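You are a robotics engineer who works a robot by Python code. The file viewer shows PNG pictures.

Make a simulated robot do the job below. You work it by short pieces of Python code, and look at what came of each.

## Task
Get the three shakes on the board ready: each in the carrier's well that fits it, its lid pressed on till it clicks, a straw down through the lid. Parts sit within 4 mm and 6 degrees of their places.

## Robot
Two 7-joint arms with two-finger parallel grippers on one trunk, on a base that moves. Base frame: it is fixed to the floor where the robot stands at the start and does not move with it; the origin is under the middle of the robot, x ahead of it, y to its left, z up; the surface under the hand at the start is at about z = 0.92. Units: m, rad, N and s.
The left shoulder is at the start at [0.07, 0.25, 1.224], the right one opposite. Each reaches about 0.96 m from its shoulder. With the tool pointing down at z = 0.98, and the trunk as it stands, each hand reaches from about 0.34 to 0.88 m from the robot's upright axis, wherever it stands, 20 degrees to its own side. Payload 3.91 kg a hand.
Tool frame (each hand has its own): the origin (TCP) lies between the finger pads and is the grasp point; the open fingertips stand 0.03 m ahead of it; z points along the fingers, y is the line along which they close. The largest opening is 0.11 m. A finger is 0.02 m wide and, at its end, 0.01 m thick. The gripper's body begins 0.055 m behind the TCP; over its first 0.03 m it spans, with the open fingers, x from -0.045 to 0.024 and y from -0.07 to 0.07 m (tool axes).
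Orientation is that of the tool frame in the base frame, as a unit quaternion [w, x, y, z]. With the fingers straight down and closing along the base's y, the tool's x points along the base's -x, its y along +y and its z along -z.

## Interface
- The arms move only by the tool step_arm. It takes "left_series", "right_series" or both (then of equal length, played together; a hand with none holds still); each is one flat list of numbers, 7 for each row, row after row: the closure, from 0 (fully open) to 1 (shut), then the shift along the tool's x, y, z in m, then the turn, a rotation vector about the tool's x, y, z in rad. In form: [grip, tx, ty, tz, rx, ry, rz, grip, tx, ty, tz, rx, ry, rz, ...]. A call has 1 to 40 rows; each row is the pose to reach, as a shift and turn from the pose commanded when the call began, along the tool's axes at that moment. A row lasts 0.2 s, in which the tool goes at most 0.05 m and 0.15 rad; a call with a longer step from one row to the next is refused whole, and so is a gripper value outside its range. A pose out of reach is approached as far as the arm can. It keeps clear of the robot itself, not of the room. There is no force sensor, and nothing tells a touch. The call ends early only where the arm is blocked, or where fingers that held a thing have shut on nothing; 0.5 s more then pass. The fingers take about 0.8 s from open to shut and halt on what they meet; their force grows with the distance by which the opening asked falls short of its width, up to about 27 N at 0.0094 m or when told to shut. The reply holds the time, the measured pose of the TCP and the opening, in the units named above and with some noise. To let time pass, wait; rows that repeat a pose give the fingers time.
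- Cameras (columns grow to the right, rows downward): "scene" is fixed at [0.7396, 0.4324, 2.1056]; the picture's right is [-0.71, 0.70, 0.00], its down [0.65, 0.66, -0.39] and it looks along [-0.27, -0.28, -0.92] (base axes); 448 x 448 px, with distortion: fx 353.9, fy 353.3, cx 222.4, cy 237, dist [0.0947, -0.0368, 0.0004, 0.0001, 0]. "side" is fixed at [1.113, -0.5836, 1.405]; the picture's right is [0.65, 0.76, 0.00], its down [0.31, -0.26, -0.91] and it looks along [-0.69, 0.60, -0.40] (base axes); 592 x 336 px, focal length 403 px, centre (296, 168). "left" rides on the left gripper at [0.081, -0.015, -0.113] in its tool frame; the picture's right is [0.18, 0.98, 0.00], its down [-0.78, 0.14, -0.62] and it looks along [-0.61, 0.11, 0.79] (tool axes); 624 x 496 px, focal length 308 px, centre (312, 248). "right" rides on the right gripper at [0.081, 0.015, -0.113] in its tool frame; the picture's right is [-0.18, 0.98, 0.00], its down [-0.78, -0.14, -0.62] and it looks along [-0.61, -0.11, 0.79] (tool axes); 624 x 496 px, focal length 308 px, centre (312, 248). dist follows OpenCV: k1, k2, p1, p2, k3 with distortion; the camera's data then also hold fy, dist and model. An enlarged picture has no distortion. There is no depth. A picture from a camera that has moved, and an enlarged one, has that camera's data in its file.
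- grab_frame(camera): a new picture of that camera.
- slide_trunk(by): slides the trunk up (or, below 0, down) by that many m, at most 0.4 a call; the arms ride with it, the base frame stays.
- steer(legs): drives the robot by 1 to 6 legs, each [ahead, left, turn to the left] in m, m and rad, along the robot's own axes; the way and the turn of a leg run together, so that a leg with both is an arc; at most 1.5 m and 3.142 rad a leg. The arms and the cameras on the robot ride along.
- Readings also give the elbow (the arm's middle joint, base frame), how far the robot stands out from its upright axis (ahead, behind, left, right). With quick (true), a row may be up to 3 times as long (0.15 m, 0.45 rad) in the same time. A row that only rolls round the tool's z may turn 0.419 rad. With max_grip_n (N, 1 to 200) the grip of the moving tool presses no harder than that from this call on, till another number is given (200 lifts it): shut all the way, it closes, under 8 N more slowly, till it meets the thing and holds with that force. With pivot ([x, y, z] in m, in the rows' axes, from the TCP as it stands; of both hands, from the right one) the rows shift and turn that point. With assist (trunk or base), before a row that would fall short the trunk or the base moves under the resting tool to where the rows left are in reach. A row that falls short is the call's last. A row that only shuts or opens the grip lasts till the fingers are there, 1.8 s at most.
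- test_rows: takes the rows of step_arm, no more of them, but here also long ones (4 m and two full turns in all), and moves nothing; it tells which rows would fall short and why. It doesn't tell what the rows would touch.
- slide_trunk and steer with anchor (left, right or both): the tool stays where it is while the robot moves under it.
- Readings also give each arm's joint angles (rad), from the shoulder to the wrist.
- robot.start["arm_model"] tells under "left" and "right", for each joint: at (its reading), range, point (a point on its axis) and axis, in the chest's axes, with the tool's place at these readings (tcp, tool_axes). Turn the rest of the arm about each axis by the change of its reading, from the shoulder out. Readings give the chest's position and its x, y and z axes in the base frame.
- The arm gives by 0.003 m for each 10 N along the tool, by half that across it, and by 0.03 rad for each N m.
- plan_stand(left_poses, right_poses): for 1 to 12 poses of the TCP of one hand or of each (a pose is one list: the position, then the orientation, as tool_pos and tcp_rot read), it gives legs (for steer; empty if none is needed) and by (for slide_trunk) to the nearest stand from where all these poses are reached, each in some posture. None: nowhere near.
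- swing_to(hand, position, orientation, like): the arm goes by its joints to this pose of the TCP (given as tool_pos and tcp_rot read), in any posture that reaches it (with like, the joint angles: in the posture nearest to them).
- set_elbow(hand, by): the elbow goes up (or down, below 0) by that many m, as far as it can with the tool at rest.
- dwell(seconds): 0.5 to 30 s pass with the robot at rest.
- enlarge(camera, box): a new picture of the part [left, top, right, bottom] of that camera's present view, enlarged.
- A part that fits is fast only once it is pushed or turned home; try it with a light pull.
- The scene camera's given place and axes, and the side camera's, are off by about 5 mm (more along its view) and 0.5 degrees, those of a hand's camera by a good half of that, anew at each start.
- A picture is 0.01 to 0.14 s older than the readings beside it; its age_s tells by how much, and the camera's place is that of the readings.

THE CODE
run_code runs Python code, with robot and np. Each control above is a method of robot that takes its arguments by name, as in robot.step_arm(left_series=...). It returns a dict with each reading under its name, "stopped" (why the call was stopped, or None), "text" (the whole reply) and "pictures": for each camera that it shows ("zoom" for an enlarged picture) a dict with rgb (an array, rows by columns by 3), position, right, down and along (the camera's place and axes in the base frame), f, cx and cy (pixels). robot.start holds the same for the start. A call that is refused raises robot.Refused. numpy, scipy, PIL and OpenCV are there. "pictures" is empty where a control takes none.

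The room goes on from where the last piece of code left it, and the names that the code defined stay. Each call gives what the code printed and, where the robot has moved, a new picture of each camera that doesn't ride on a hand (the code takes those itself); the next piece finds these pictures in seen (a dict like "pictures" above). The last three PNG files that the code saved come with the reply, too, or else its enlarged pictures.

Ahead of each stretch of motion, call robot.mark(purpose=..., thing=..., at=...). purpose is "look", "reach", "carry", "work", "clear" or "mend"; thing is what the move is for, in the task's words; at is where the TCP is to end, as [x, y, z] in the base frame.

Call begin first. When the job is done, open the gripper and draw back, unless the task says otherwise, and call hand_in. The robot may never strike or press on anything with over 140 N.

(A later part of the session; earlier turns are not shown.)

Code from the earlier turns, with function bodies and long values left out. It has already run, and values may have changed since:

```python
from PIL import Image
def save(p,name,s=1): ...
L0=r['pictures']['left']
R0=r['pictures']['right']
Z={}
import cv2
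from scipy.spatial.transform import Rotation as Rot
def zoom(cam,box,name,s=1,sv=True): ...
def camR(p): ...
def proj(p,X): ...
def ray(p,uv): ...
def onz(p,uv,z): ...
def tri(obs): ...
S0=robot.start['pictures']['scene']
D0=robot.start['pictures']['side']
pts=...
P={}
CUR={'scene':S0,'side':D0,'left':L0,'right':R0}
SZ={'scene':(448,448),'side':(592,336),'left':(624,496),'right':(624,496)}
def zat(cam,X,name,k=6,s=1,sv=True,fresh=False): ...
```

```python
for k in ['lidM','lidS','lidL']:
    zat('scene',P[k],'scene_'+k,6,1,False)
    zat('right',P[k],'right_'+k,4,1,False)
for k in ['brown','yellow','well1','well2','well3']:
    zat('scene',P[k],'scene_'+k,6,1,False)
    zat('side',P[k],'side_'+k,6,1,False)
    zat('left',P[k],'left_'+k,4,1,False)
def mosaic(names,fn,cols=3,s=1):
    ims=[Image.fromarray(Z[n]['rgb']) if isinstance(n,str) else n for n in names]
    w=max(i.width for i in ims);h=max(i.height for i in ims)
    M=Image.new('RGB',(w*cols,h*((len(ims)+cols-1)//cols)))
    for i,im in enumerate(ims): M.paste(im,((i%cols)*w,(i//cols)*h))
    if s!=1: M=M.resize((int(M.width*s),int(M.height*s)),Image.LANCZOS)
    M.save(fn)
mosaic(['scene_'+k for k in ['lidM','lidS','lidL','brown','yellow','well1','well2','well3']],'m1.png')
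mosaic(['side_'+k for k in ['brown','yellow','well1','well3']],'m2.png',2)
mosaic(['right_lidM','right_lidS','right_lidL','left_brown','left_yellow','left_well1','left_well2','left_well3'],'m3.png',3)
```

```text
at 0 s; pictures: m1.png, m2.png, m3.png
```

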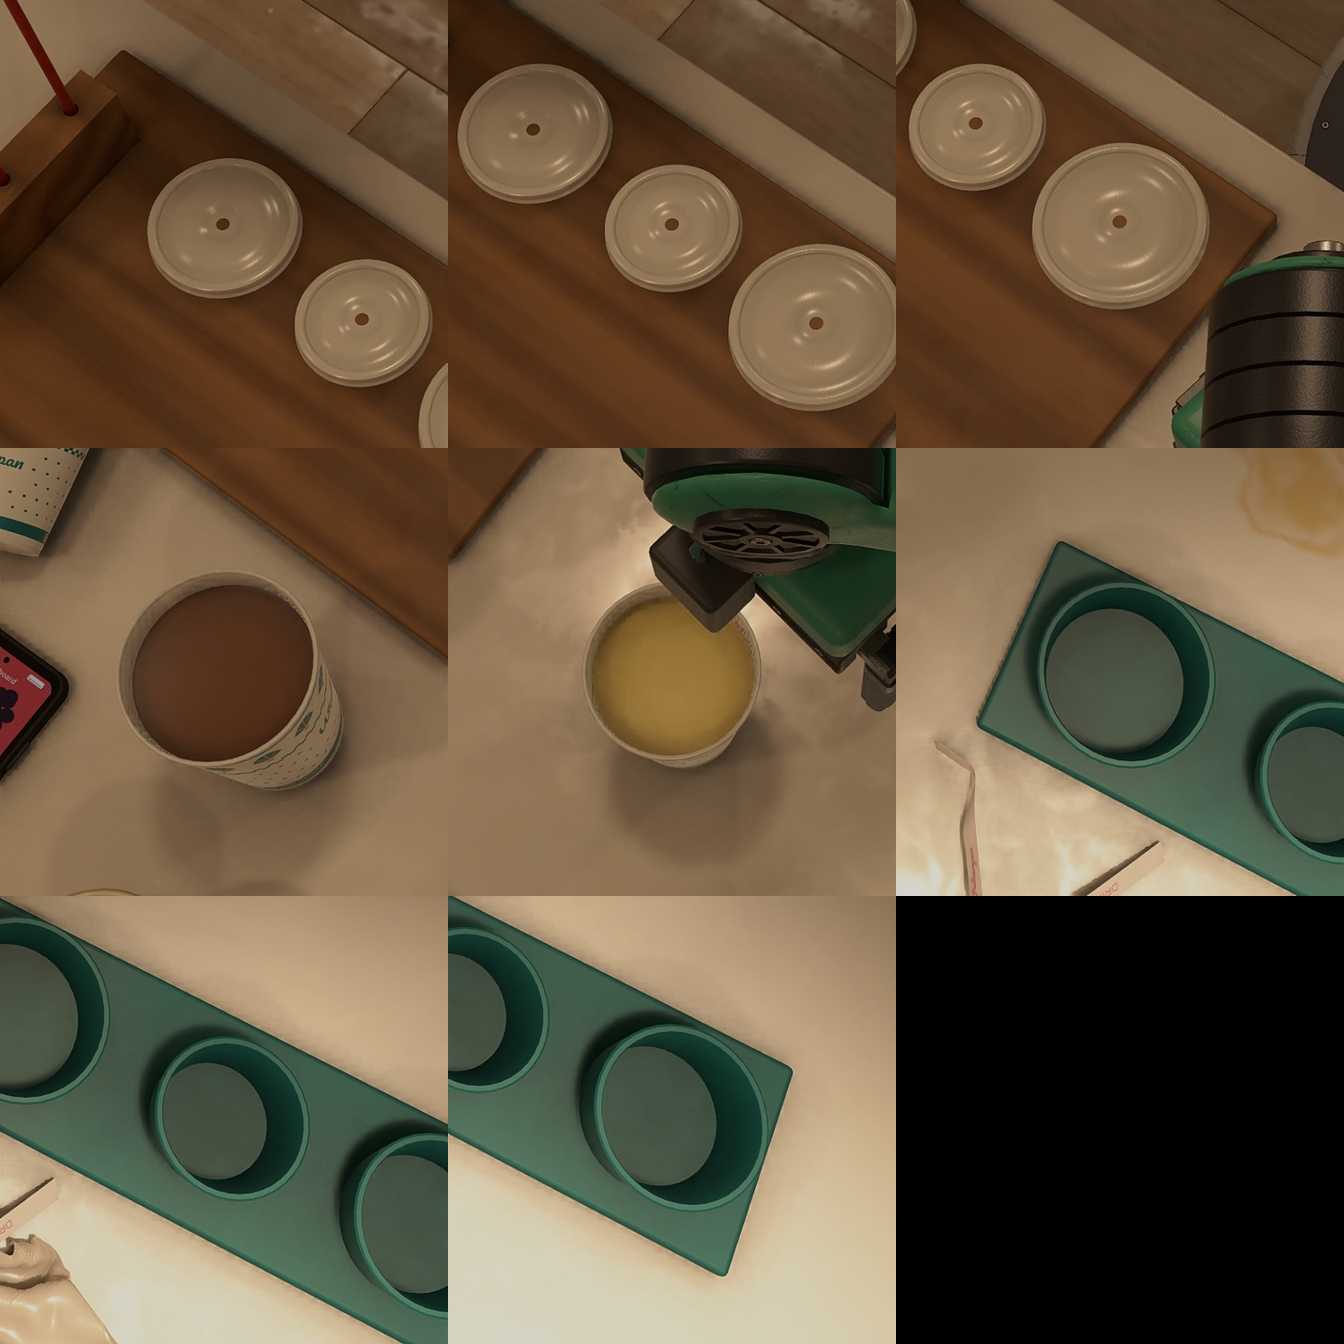

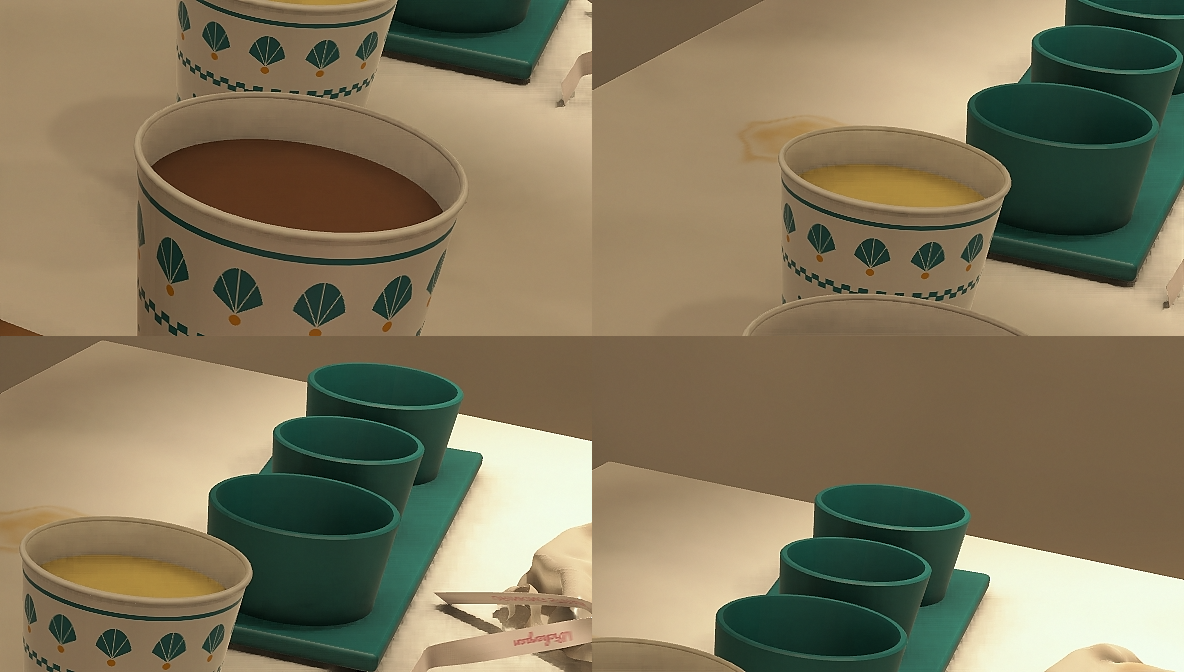

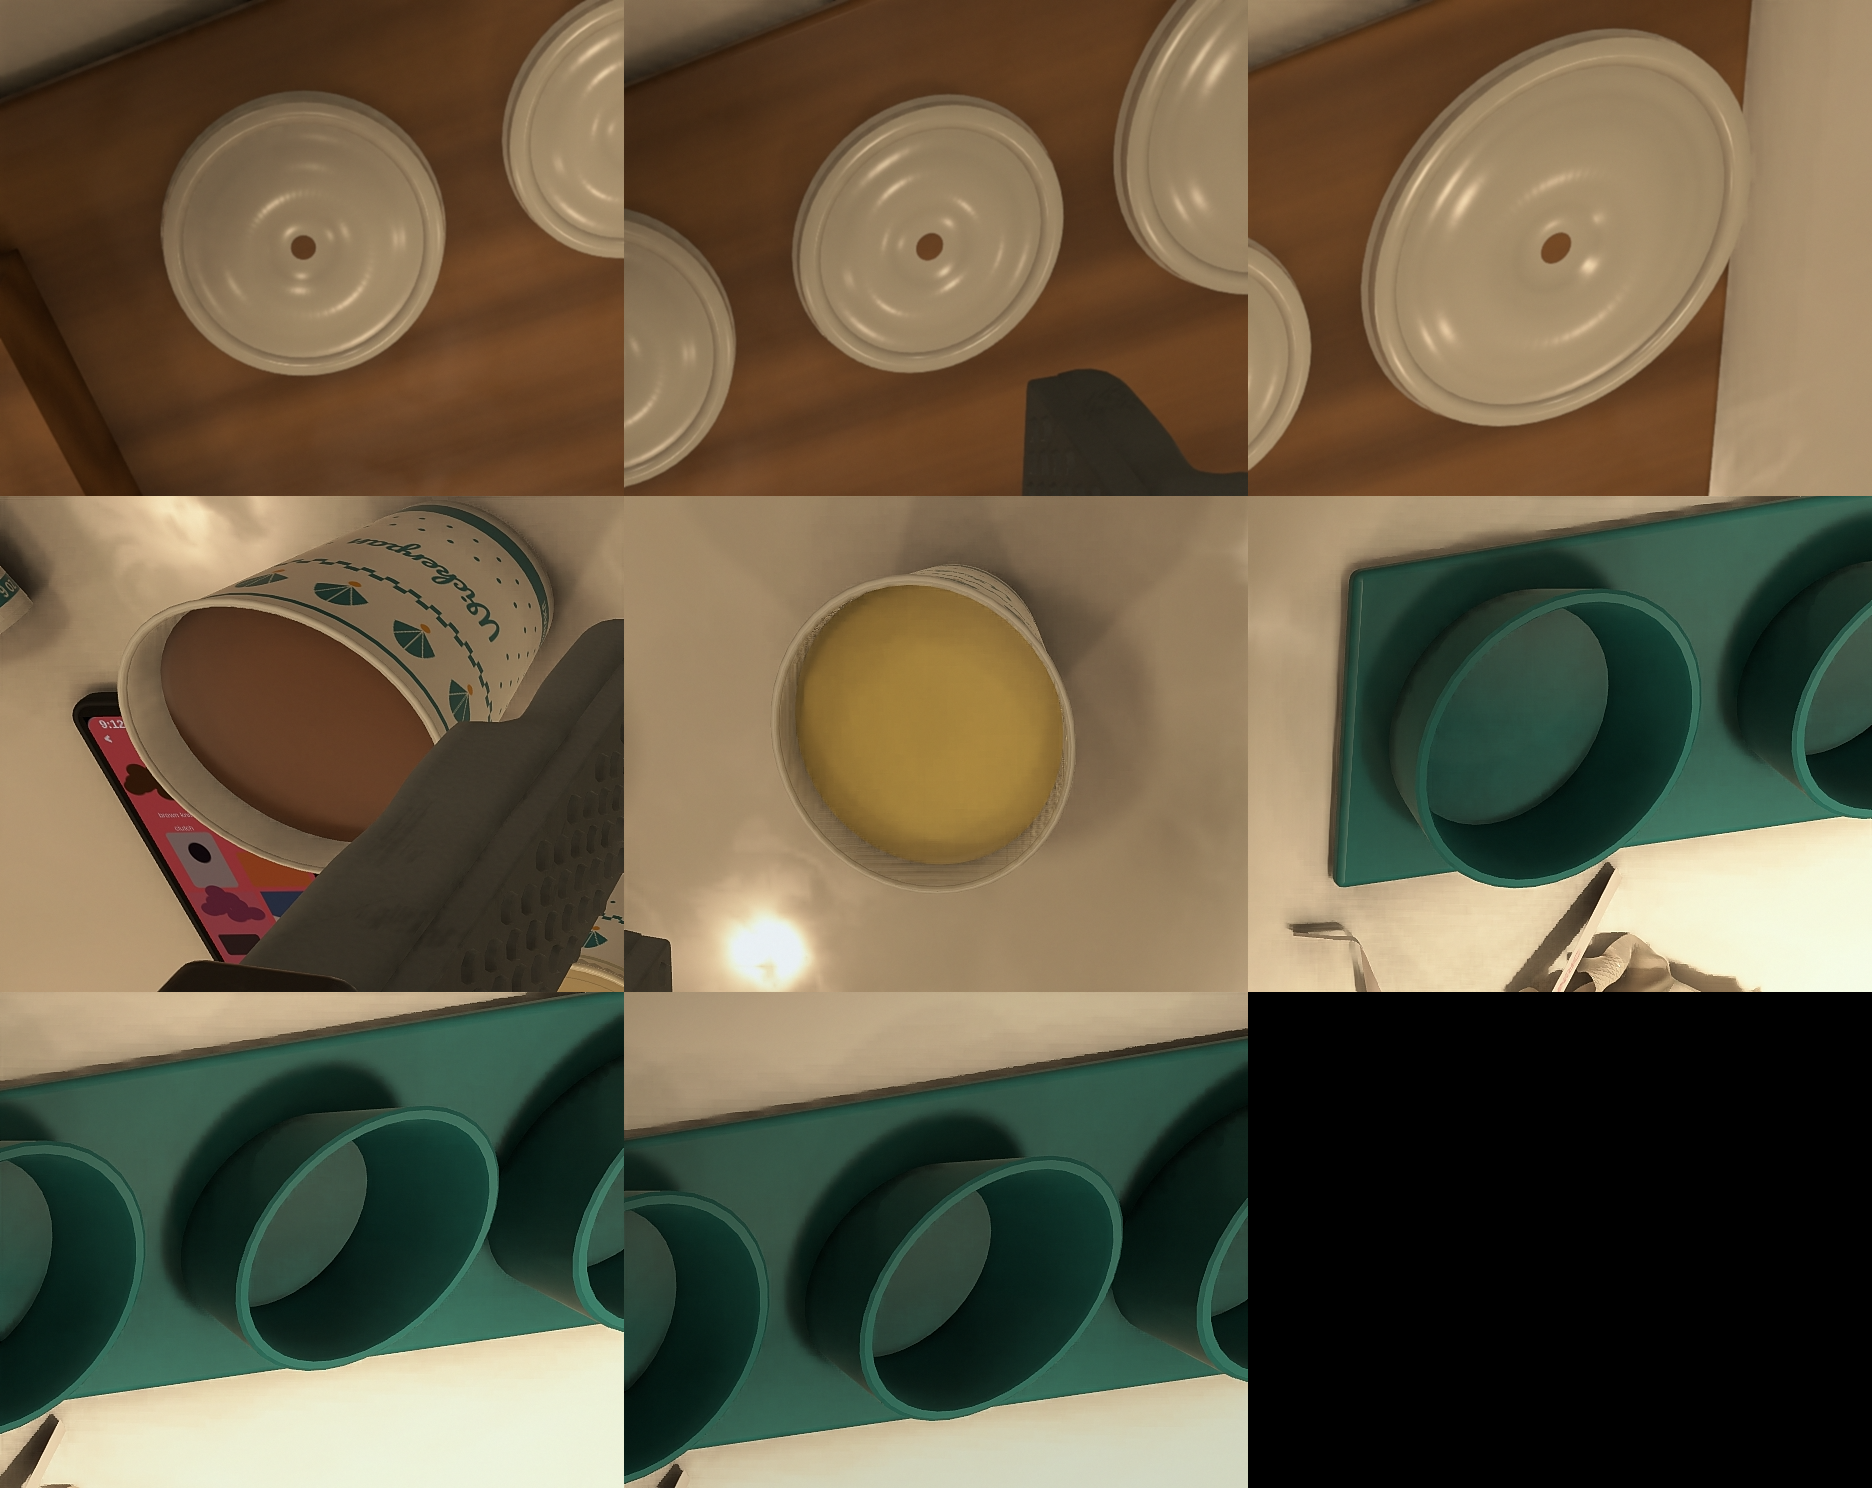

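```python
from scipy.ndimage import map_coordinates, gaussian_filter
from PIL import ImageDraw
def hole(p,uv,w=22):
    u,v=int(uv[0]),int(uv[1]); a=p['rgb'][v-w:v+w+1,u-w:u+w+1].astype(float)
    b=gaussian_filter(a[...,2]+a[...,1],0.6); lo=np.percentile(b,1); hi=np.median(b); m=(b<(lo+hi)/2).astype(np.uint8)
    n,lab,st,c=cv2.connectedComponentsWithStats(m); i=1+np.argmax(st[1:,4])
    return np.array([c[i][0]+u-w+0.5,c[i][1]+v-w+0.5]),st[i,2:5]
def ell_refine(p,pts,w=3,n=90,skip=None,sign=0):
    # pts: rough points on an ellipse edge (pixel coords). returns refined edge points
    g=gaussian_filter(p['rgb'].astype(float),(0.7,0.7,0)).sum(2)
    pts=np.array(pts,np.float32)
    for it in range(2):
        (cx,cy),(a,b),an=cv2.fitEllipse(pts.astype(np.float32)); an=np.radians(an); a/=2;b/=2
        t=np.linspace(0,2*np.pi,n,endpoint=False); Rm=np.array([[np.cos(an),-np.sin(an)],[np.sin(an),np.cos(an)]])
        E=np.stack([a*np.cos(t),b*np.sin(t)],1)@Rm.T+[cx,cy]; N=np.stack([np.cos(t)/a,np.sin(t)/b],1)@Rm.T; N/=np.linalg.norm(N,axis=1)[:,None]
        s=np.arange(-w,w+.01,0.2); out=[]
        for e,nn in zip(E,N):
            if skip and skip(*e): continue
            if not(5<e[0]<g.shape[1]-5 and 5<e[1]<g.shape[0]-5): continue
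            q=e+s[:,None]*nn-0.5; pr=map_coordinates(g,[q[:,1],q[:,0]],order=3,prefilter=False); d=np.gradient(pr,0.2)
            d=np.abs(d) if sign==0 else d*sign
            i=np.argmax(d)
            if 0<i<len(s)-1 and d[i]>4: out.append(e+s[i]*nn)
        pts=np.array(out); w=min(w,2)
    return pts
def over(p,ptsets,s=1):
    im=Image.fromarray(p['rgb']); 
    if s!=1: im=im.resize((int(im.width*s),int(im.height*s)),Image.LANCZOS)
    d=ImageDraw.Draw(im)
    for ps,c in zip(ptsets,['red','cyan','yellow','lime','magenta','blue']*9):
        for u,v in np.atleast_2d(ps)*s: d.rectangle([u-1,v-1,u,v],fill=c)
    return im
PO=[] # point obs
for k in ['lidM','lidS','lidL']:
    for c in ['scene','side','right']:
        p=Z[c+'_'+k]; uv,st=hole(p,proj(p,P[k])[0],34); PO.append((k,p,uv)); print(k,c,uv,st)
def off(l,o): return np.array(l,float)-o
CO=[]
raw={
('brown','scene'):(off([(118,682),(135,620),(175,582),(228,570),(285,592),(318,652),(300,718),(260,757),(205,769),(150,745)],[0,448]),None),
('yellow','scene'):(off([(583,672),(598,620),(640,586),(761,672),(745,724),(710,752),(672,760),(625,747),(595,715),(752,632)],[448,448]),lambda u,v:u>205 and v<160),
('well1','scene'):(off([(1039,675),(1060,615),(1125,582),(1190,610),(1215,675),(1190,739),(1128,767),(1065,739)],[896,448]),None),
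('well2','scene'):(off([(156,1116),(178,1060),(230,1037),(285,1060),(309,1120),(288,1176),(235,1200),(180,1176)],[0,896]),None),
('well3','scene'):(off([(594,1108),(617,1048),(672,1024),(738,1053),(768,1125),(745,1187),(692,1211),(625,1182)],[448,896]),None),
('brown','side'):(off([(134,148),(165,108),(260,92),(380,112),(450,155),(468,190),(440,226),(340,246),(230,228),(155,186)],[0,0]),None),
('yellow','side'):(off([(778,158),(805,133),(865,125),(950,137),(1000,163),(1011,183),(985,208),(925,216),(845,206),(792,180)],[592,0]),None),
('well1','side'):(off([(209,497),(230,479),(285,473),(350,482),(390,500),(400,515),(380,533),(325,540),(260,531),(220,513)],[0,336]),None),
('well2','side'):(off([(273,433),(292,419),(332,415),(385,423),(416,436),(424,448),(408,461),(365,465),(312,458),(282,445)],[0,336]),None),
('well3','side'):(off([(307,379),(327,366),(370,362),(422,369),(455,382),(464,394),(446,406),(402,410),(348,403),(316,390)],[0,336]),None),
('brown','left'):(off([(118,685),(140,620),(220,595),(330,622),(410,690),(440,740),(315,873),(240,848),(170,792),(130,735)],[0,496]),lambda u,v:(u-315)*132+(v-377)*127>-1500),
('yellow','left'):(off([(772,720),(805,620),(905,574),(1010,612),(1075,745),(1045,842),(945,892),(835,855)],[624,496]),None),
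('well1','left'):(off([(1417,785),(1455,675),(1520,612),(1600,589),(1675,622),(1701,695),(1665,800),(1600,862),(1520,888),(1445,858)],[1248,496]),None),
('well2','left'):(off([(236,1290),(270,1200),(340,1132),(420,1106),(478,1128),(499,1185),(465,1275),(395,1345),(318,1370),(258,1347)],[0,992]),None),
}
ims=[]
for (k,c),(pp,sk) in raw.items():
    p=Z['side_well1'] if (c=='side' and k.startswith('well')) else Z[c+'_'+k]
    e=ell_refine(p,pp,2.5,90,sk); CO.append((k,p,e)); ims.append(over(p,[e]))
mosaic(ims[:5],'m1.png',3);mosaic(ims[5:10],'m2.png',2);mosaic(ims[10:],'m3.png',2)
```

```text
lidM scene [223.0591 224.122 ] [ 14  12 127]
lidM side [273.7632 143.0247] [  29   69 1824]
lidM right [303.3333 247.5127] [ 25  25 474]
lidS scene [223.8623 224.5942] [ 14  13 138]
lidS side [303.2788 146.8654] [ 23  12 208]
lidS right [305.6678 246.7032] [ 27  27 566]
lidL scene [223.7553 221.7553] [ 14  13 141]
lidL side [301.965  145.4427] [ 20   9 157]
lidL right [308.058 248.199] [ 30  31 681]
at 0 s; pictures: m1.png, m2.png, m3.png
```

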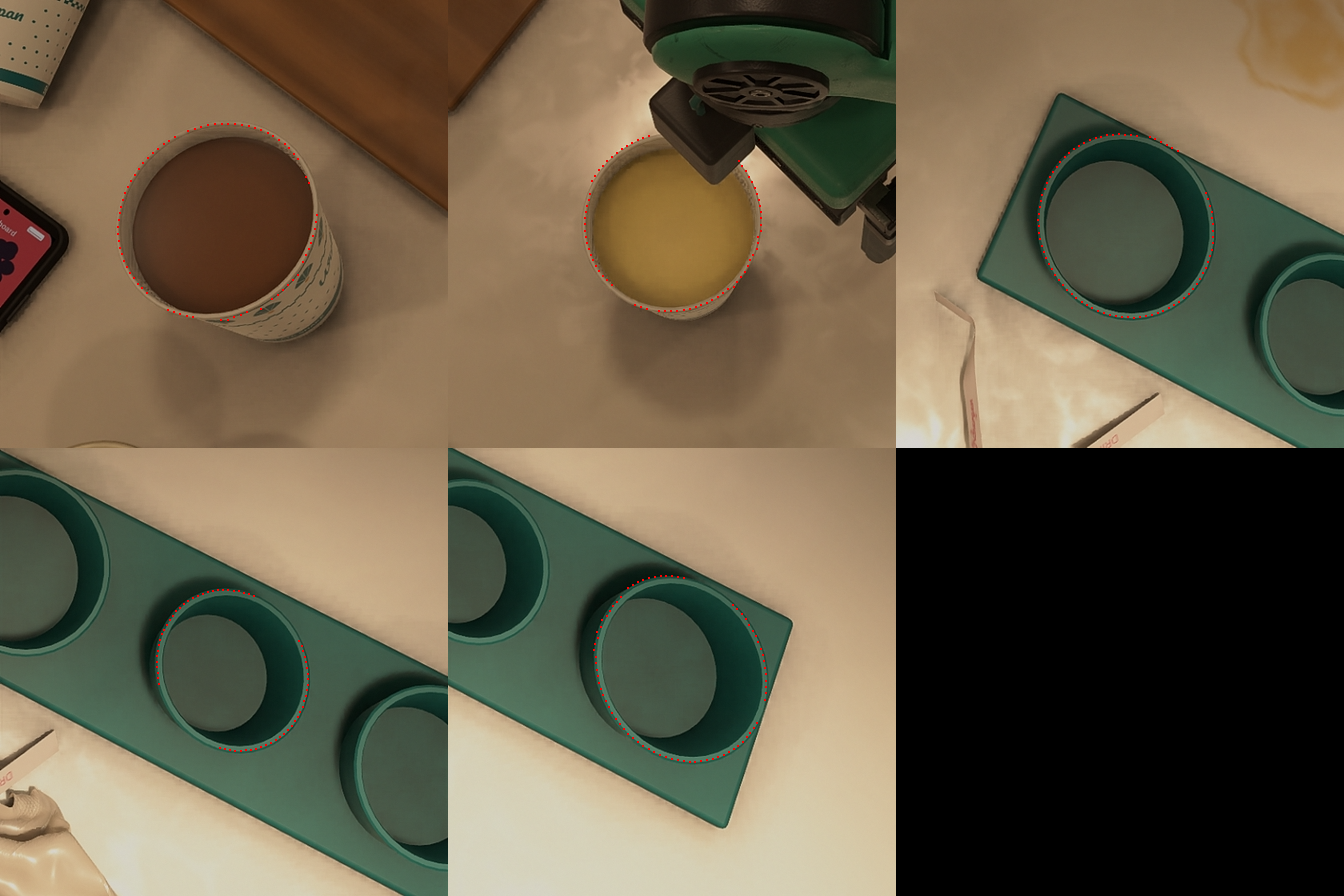

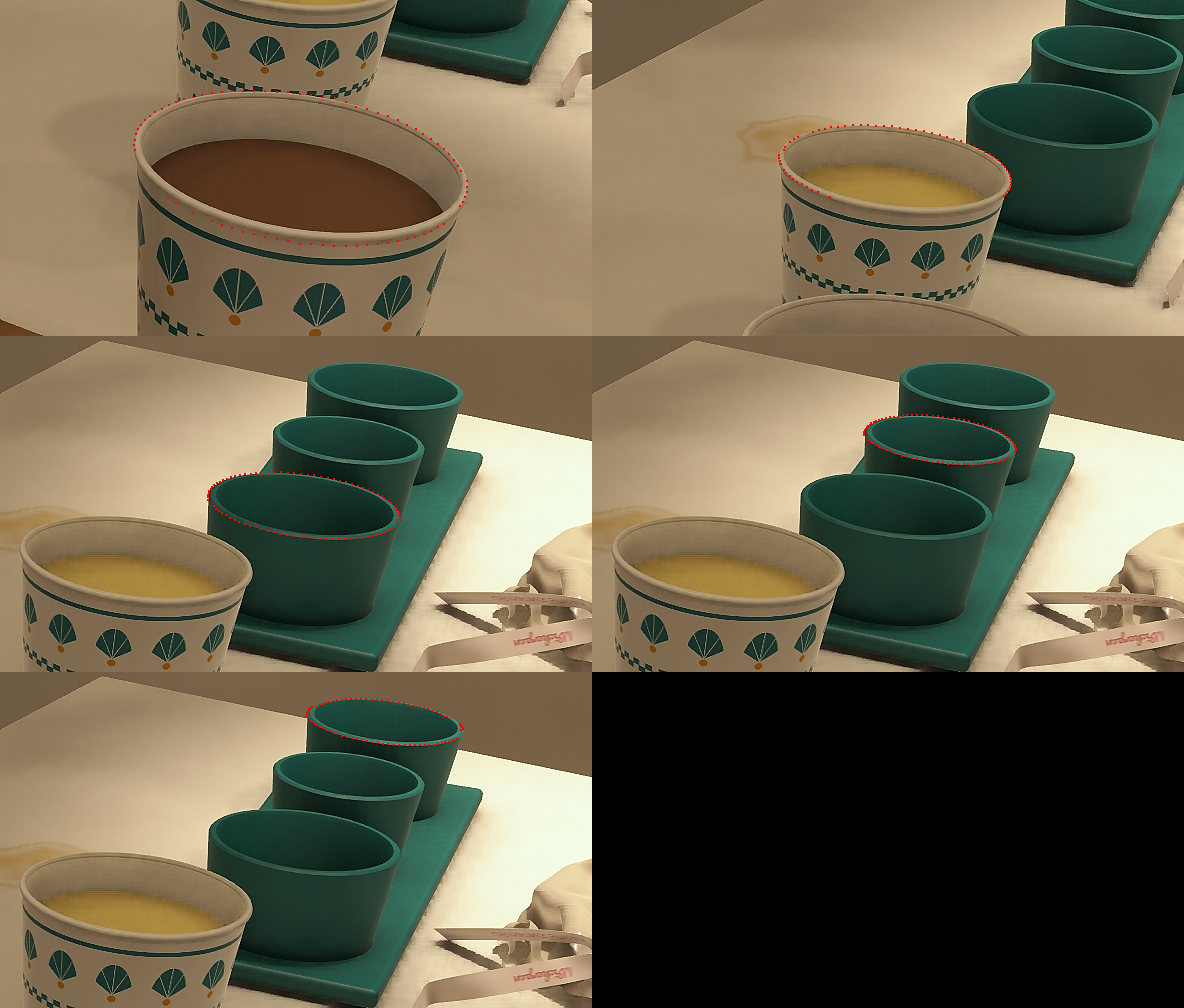

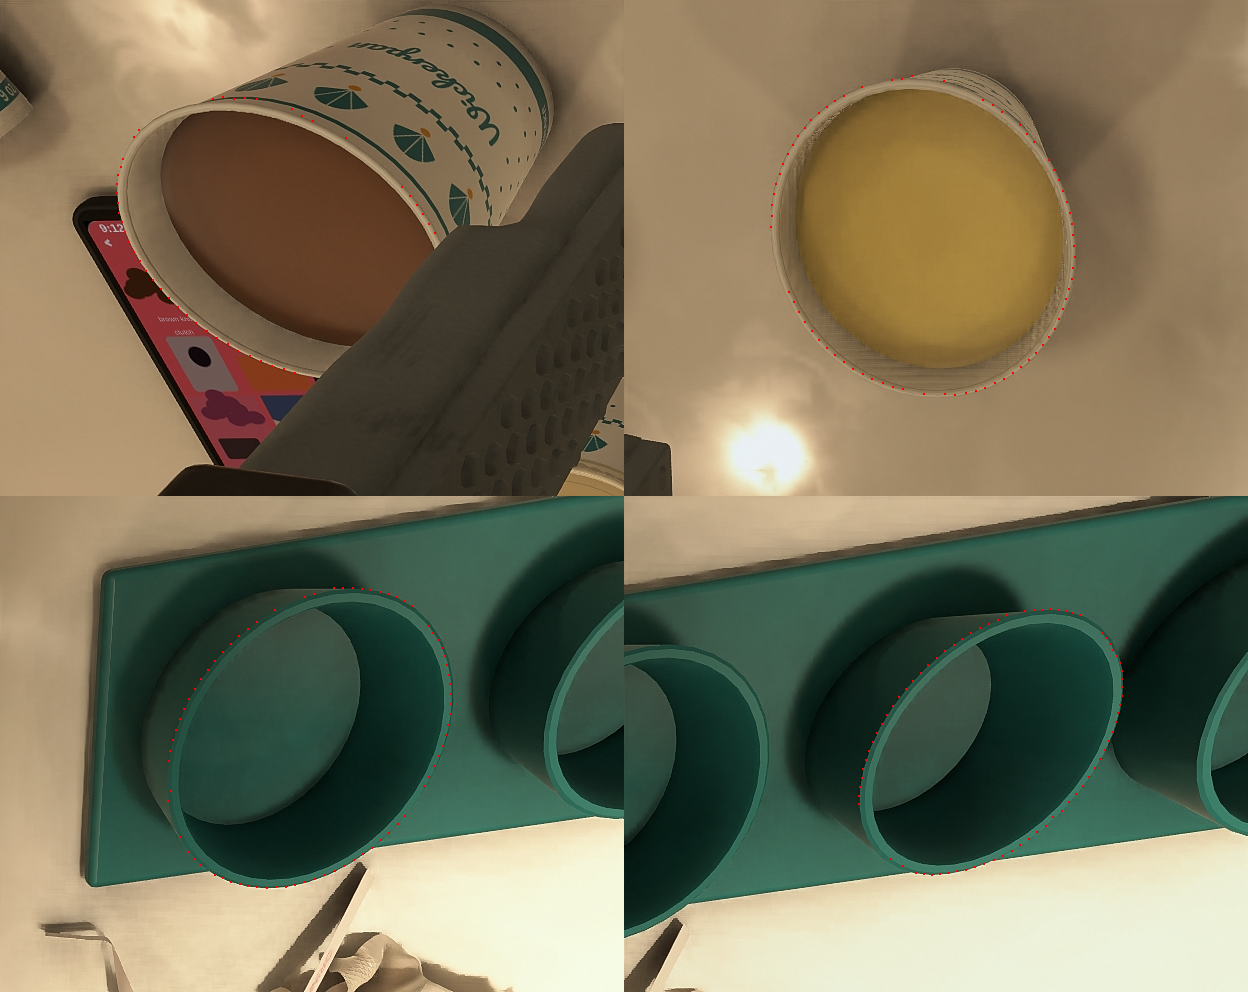

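```python
PO=[o for o in PO if not(o[0]=='lidM' and o[1]['cam']=='side')]; PO.append(('lidM',Z['side_lidM'],np.array([605/2,282.5/2])))
ST=robot.start
def pose(h,st=None):
    st=st or ST
    q=st[h+'_tcp_rot']; return np.array(st[h+'_tool_pos'],float),Rot.from_quat([q[1],q[2],q[3],q[0]]).as_matrix()
def tipbox(sg,half=0.055):
    return np.array([[x,sg*(half+t),z] for x in(-.01,.01) for t in(0,.01) for z in (0.03,)]+[[x,sg*half,z] for x in(-.01,.01) for z in (0.02,0.01,0,-0.01,-0.02,-0.03)])
ims=[];ims2=[]
for h in['left','right']:
    t,R=pose(h)
    for sg in(-1,1):
        p=zat(h,t+R@[0,sg*0.057,0.015],f'{h}_f{sg}',6,1,False); ims.append(over(p,[proj(p,t+tipbox(sg)@R.T)]))
        p=zat('side',t+R@[0,sg*0.057,0.0],f'side_{h}_f{sg}',6,1,False); ims2.append(over(p,[proj(p,t+tipbox(sg)@R.T)]))
mosaic(ims,'m1.png',2,1.3); mosaic(ims2,'m2.png',2,1.5)
t,R=pose('right');p=zat('scene',t,'scene_rf',6,1,False); a=over(p,[proj(p,t+tipbox(1)@R.T),proj(p,t+tipbox(-1)@R.T)],2)
t,R=pose('left');p=zat('scene',t,'scene_lf',6,1,False); b=over(p,[proj(p,t+tipbox(1)@R.T),proj(p,t+tipbox(-1)@R.T)],2)
mosaic([a,b],'m3.png',2)
r=robot.grab_frame(camera='right'); print(r.keys())
```

```text
dict_keys(['stopped', 'text', 'taken', 'pictures'])
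at 0 s; pictures: m1.png, m2.png, m3.png
```

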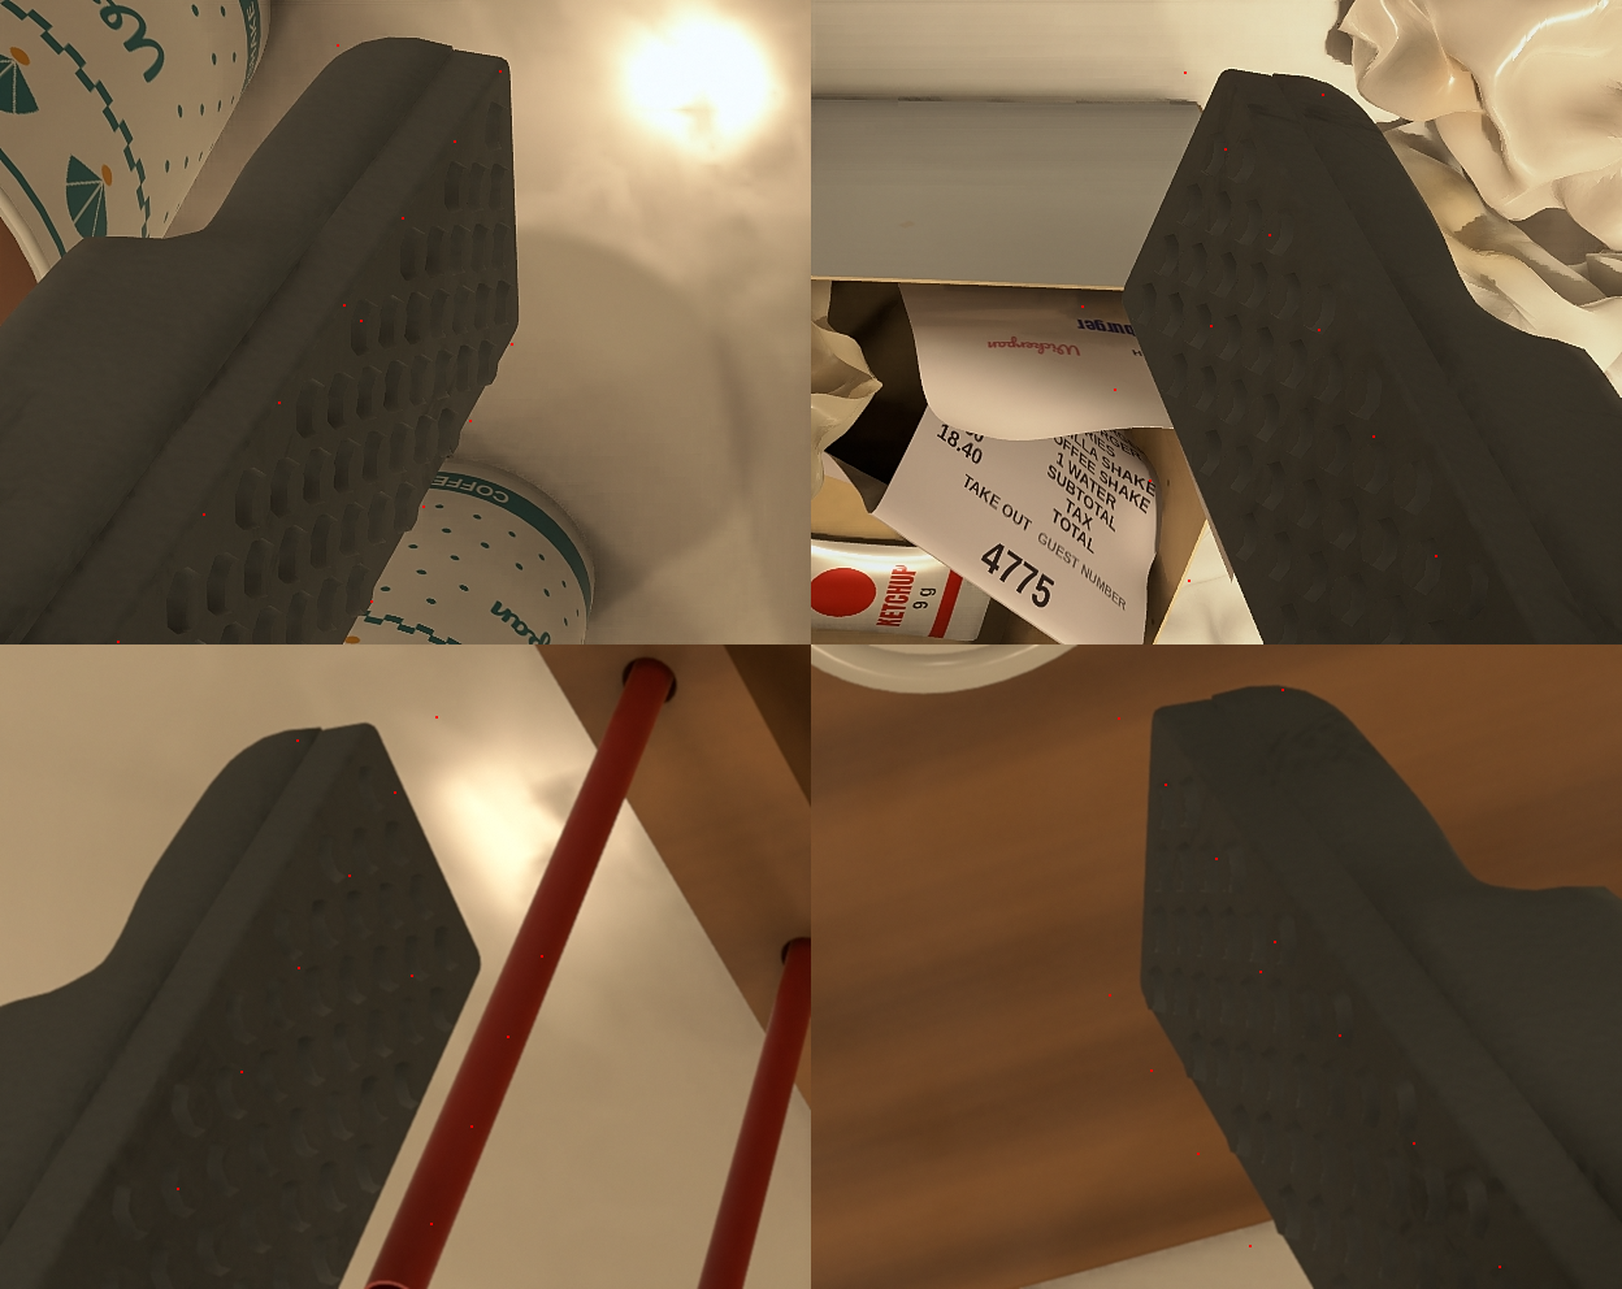

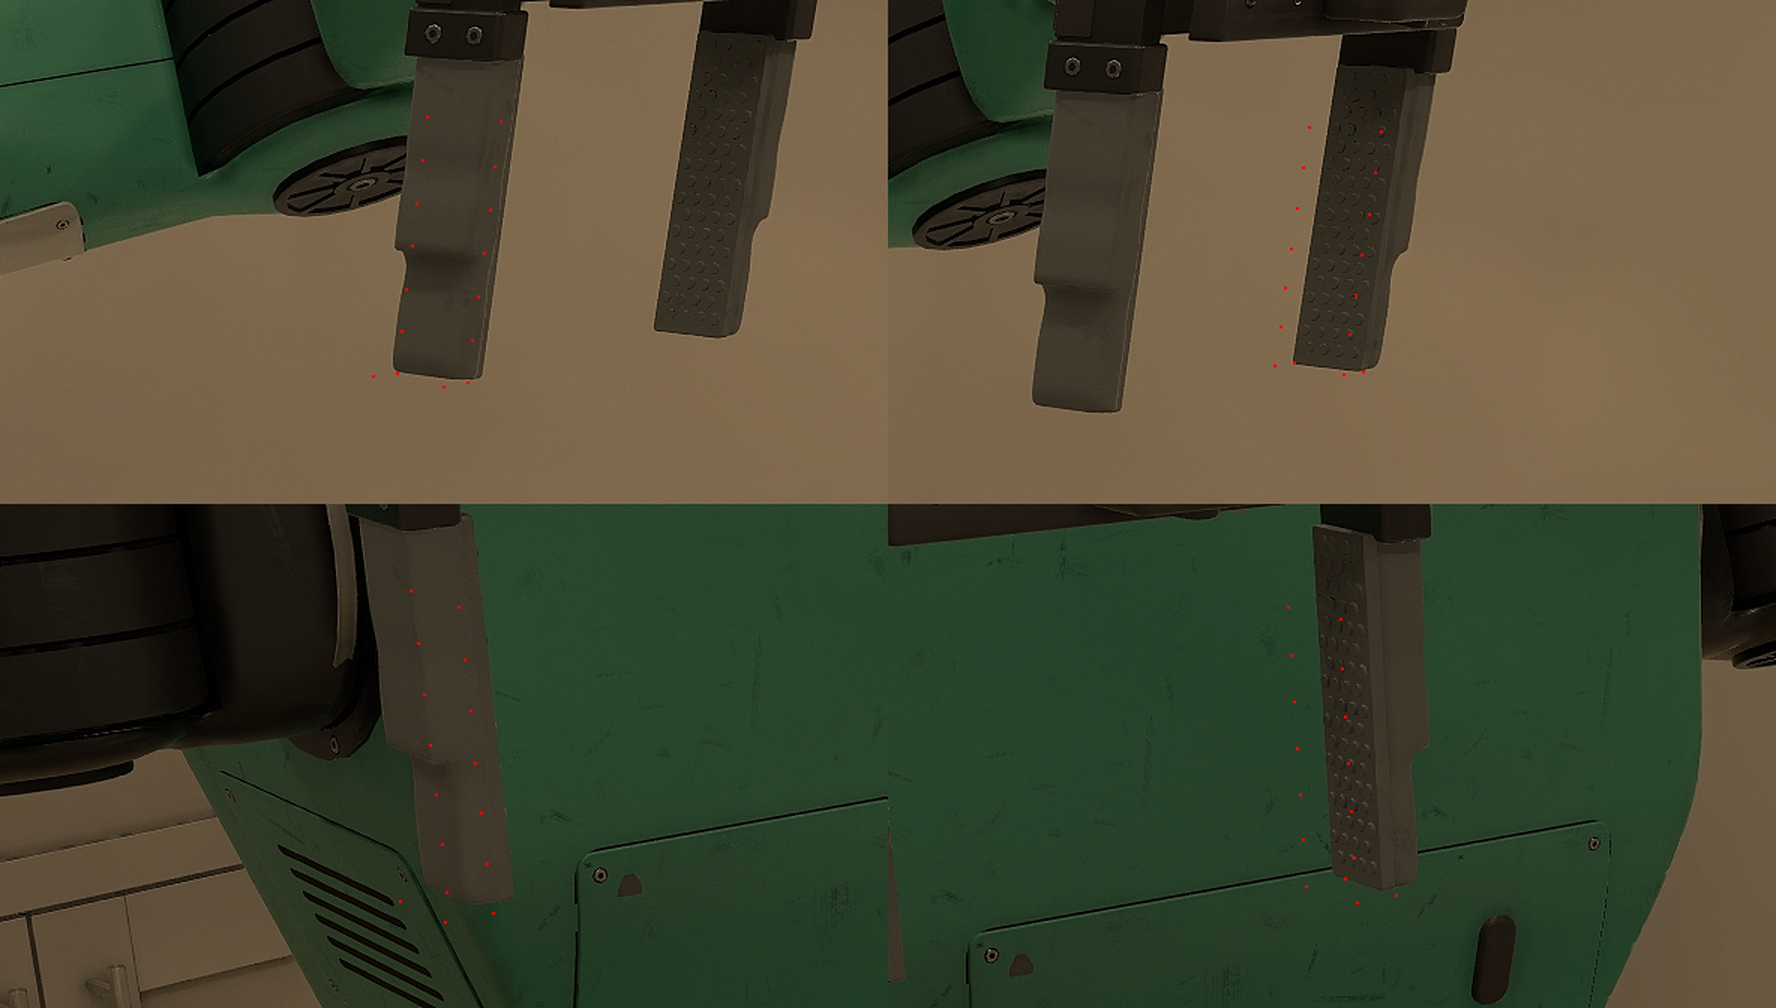

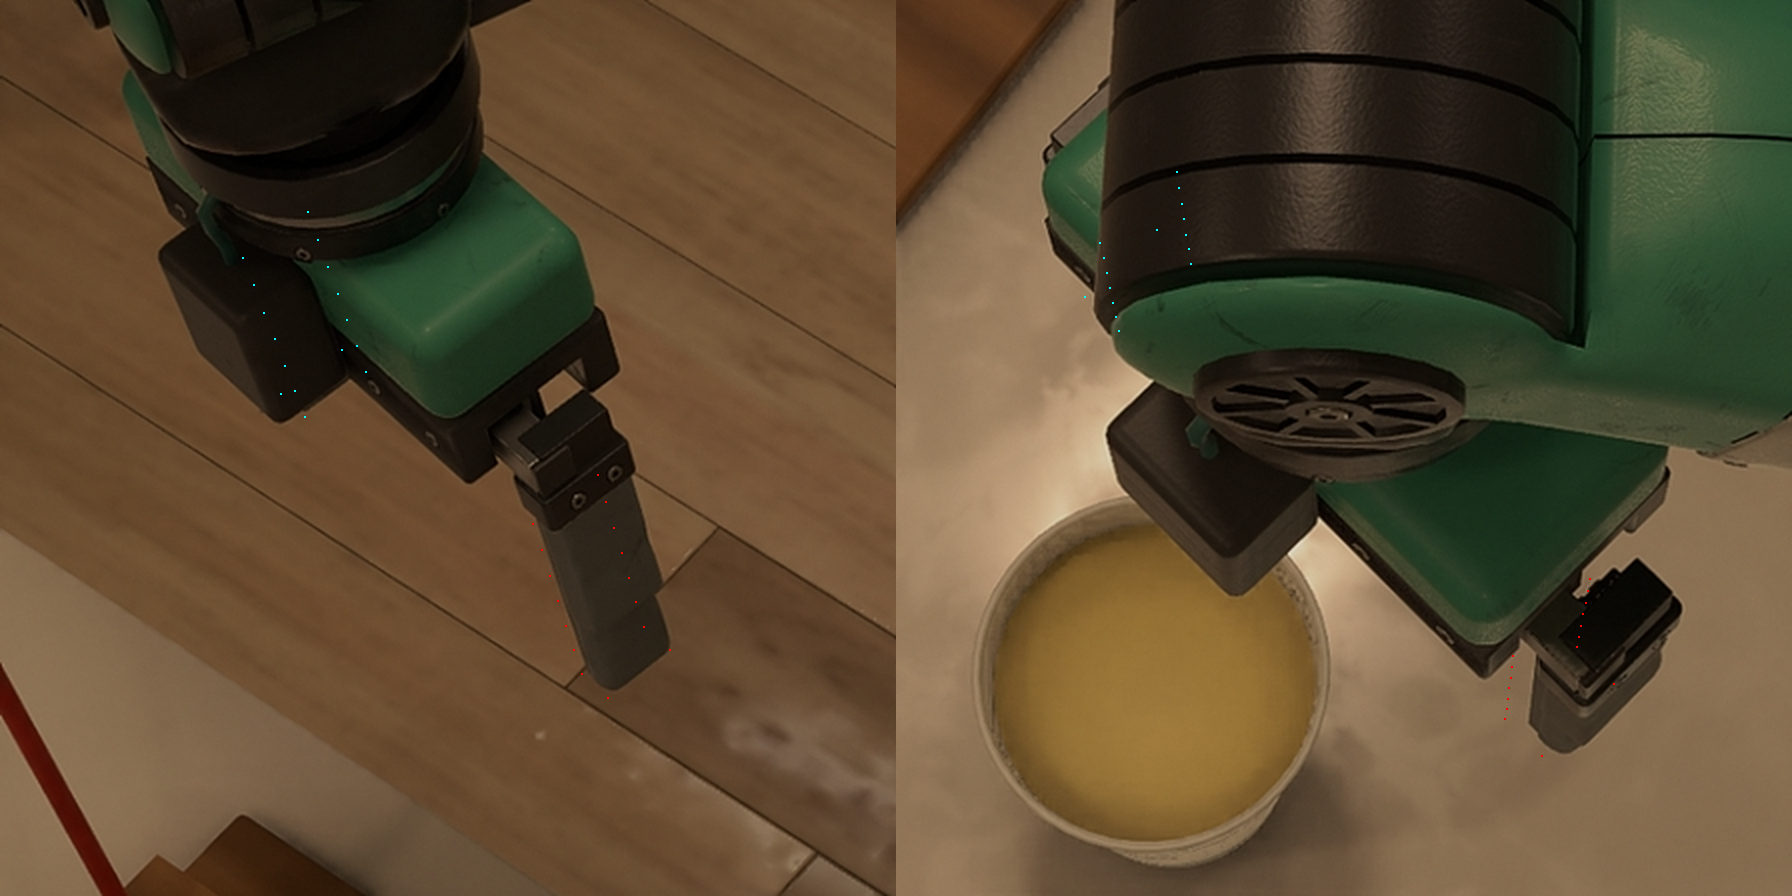

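```python
ims=[]
def zpx(cam,u,v,name,k=6):
    W,H=SZ[cam]; w,h=W/k/2,H/k/2
    u=min(max(u,w),W-w); v=min(max(v,h),H-h)
    return zoom(cam,[u-w,v-h,u+w,v+h],name,1,False)
scr={'left':[(210,460),(358,477),(683,517),(804,531)],'right':[(162,535),(292,519),(648,477),(812,456)]}
for h in scr:
    for i,(u,v) in enumerate(scr[h]):
        p=zpx(h,u/1.6,v/1.6,f'{h}_s{i}'); a=np.clip(p['rgb'][148:348,212:412].astype(float)*2,0,255).astype(np.uint8); ims.append(Image.fromarray(a))
mosaic(ims,'m1.png',4,2)
ims=[]
for k in ['straw1top','straw2top','straw3top','straw1b','straw2b','straw3b']:
    for c in ['scene','side','right']:
        p=zat(c,P[k],c+'_'+k,6,1,False); H,W=p['rgb'].shape[:2]
        ims.append(Image.fromarray(np.clip(p['rgb'][H//2-50:H//2+50,W//2-50:W//2+50]*1.4,0,255).astype(np.uint8)))
mosaic(ims[:9],'m2.png',3,4); mosaic(ims[9:],'m3.png',3,4)
```

```text
at 0 s; pictures: m1.png, m2.png, m3.png
```

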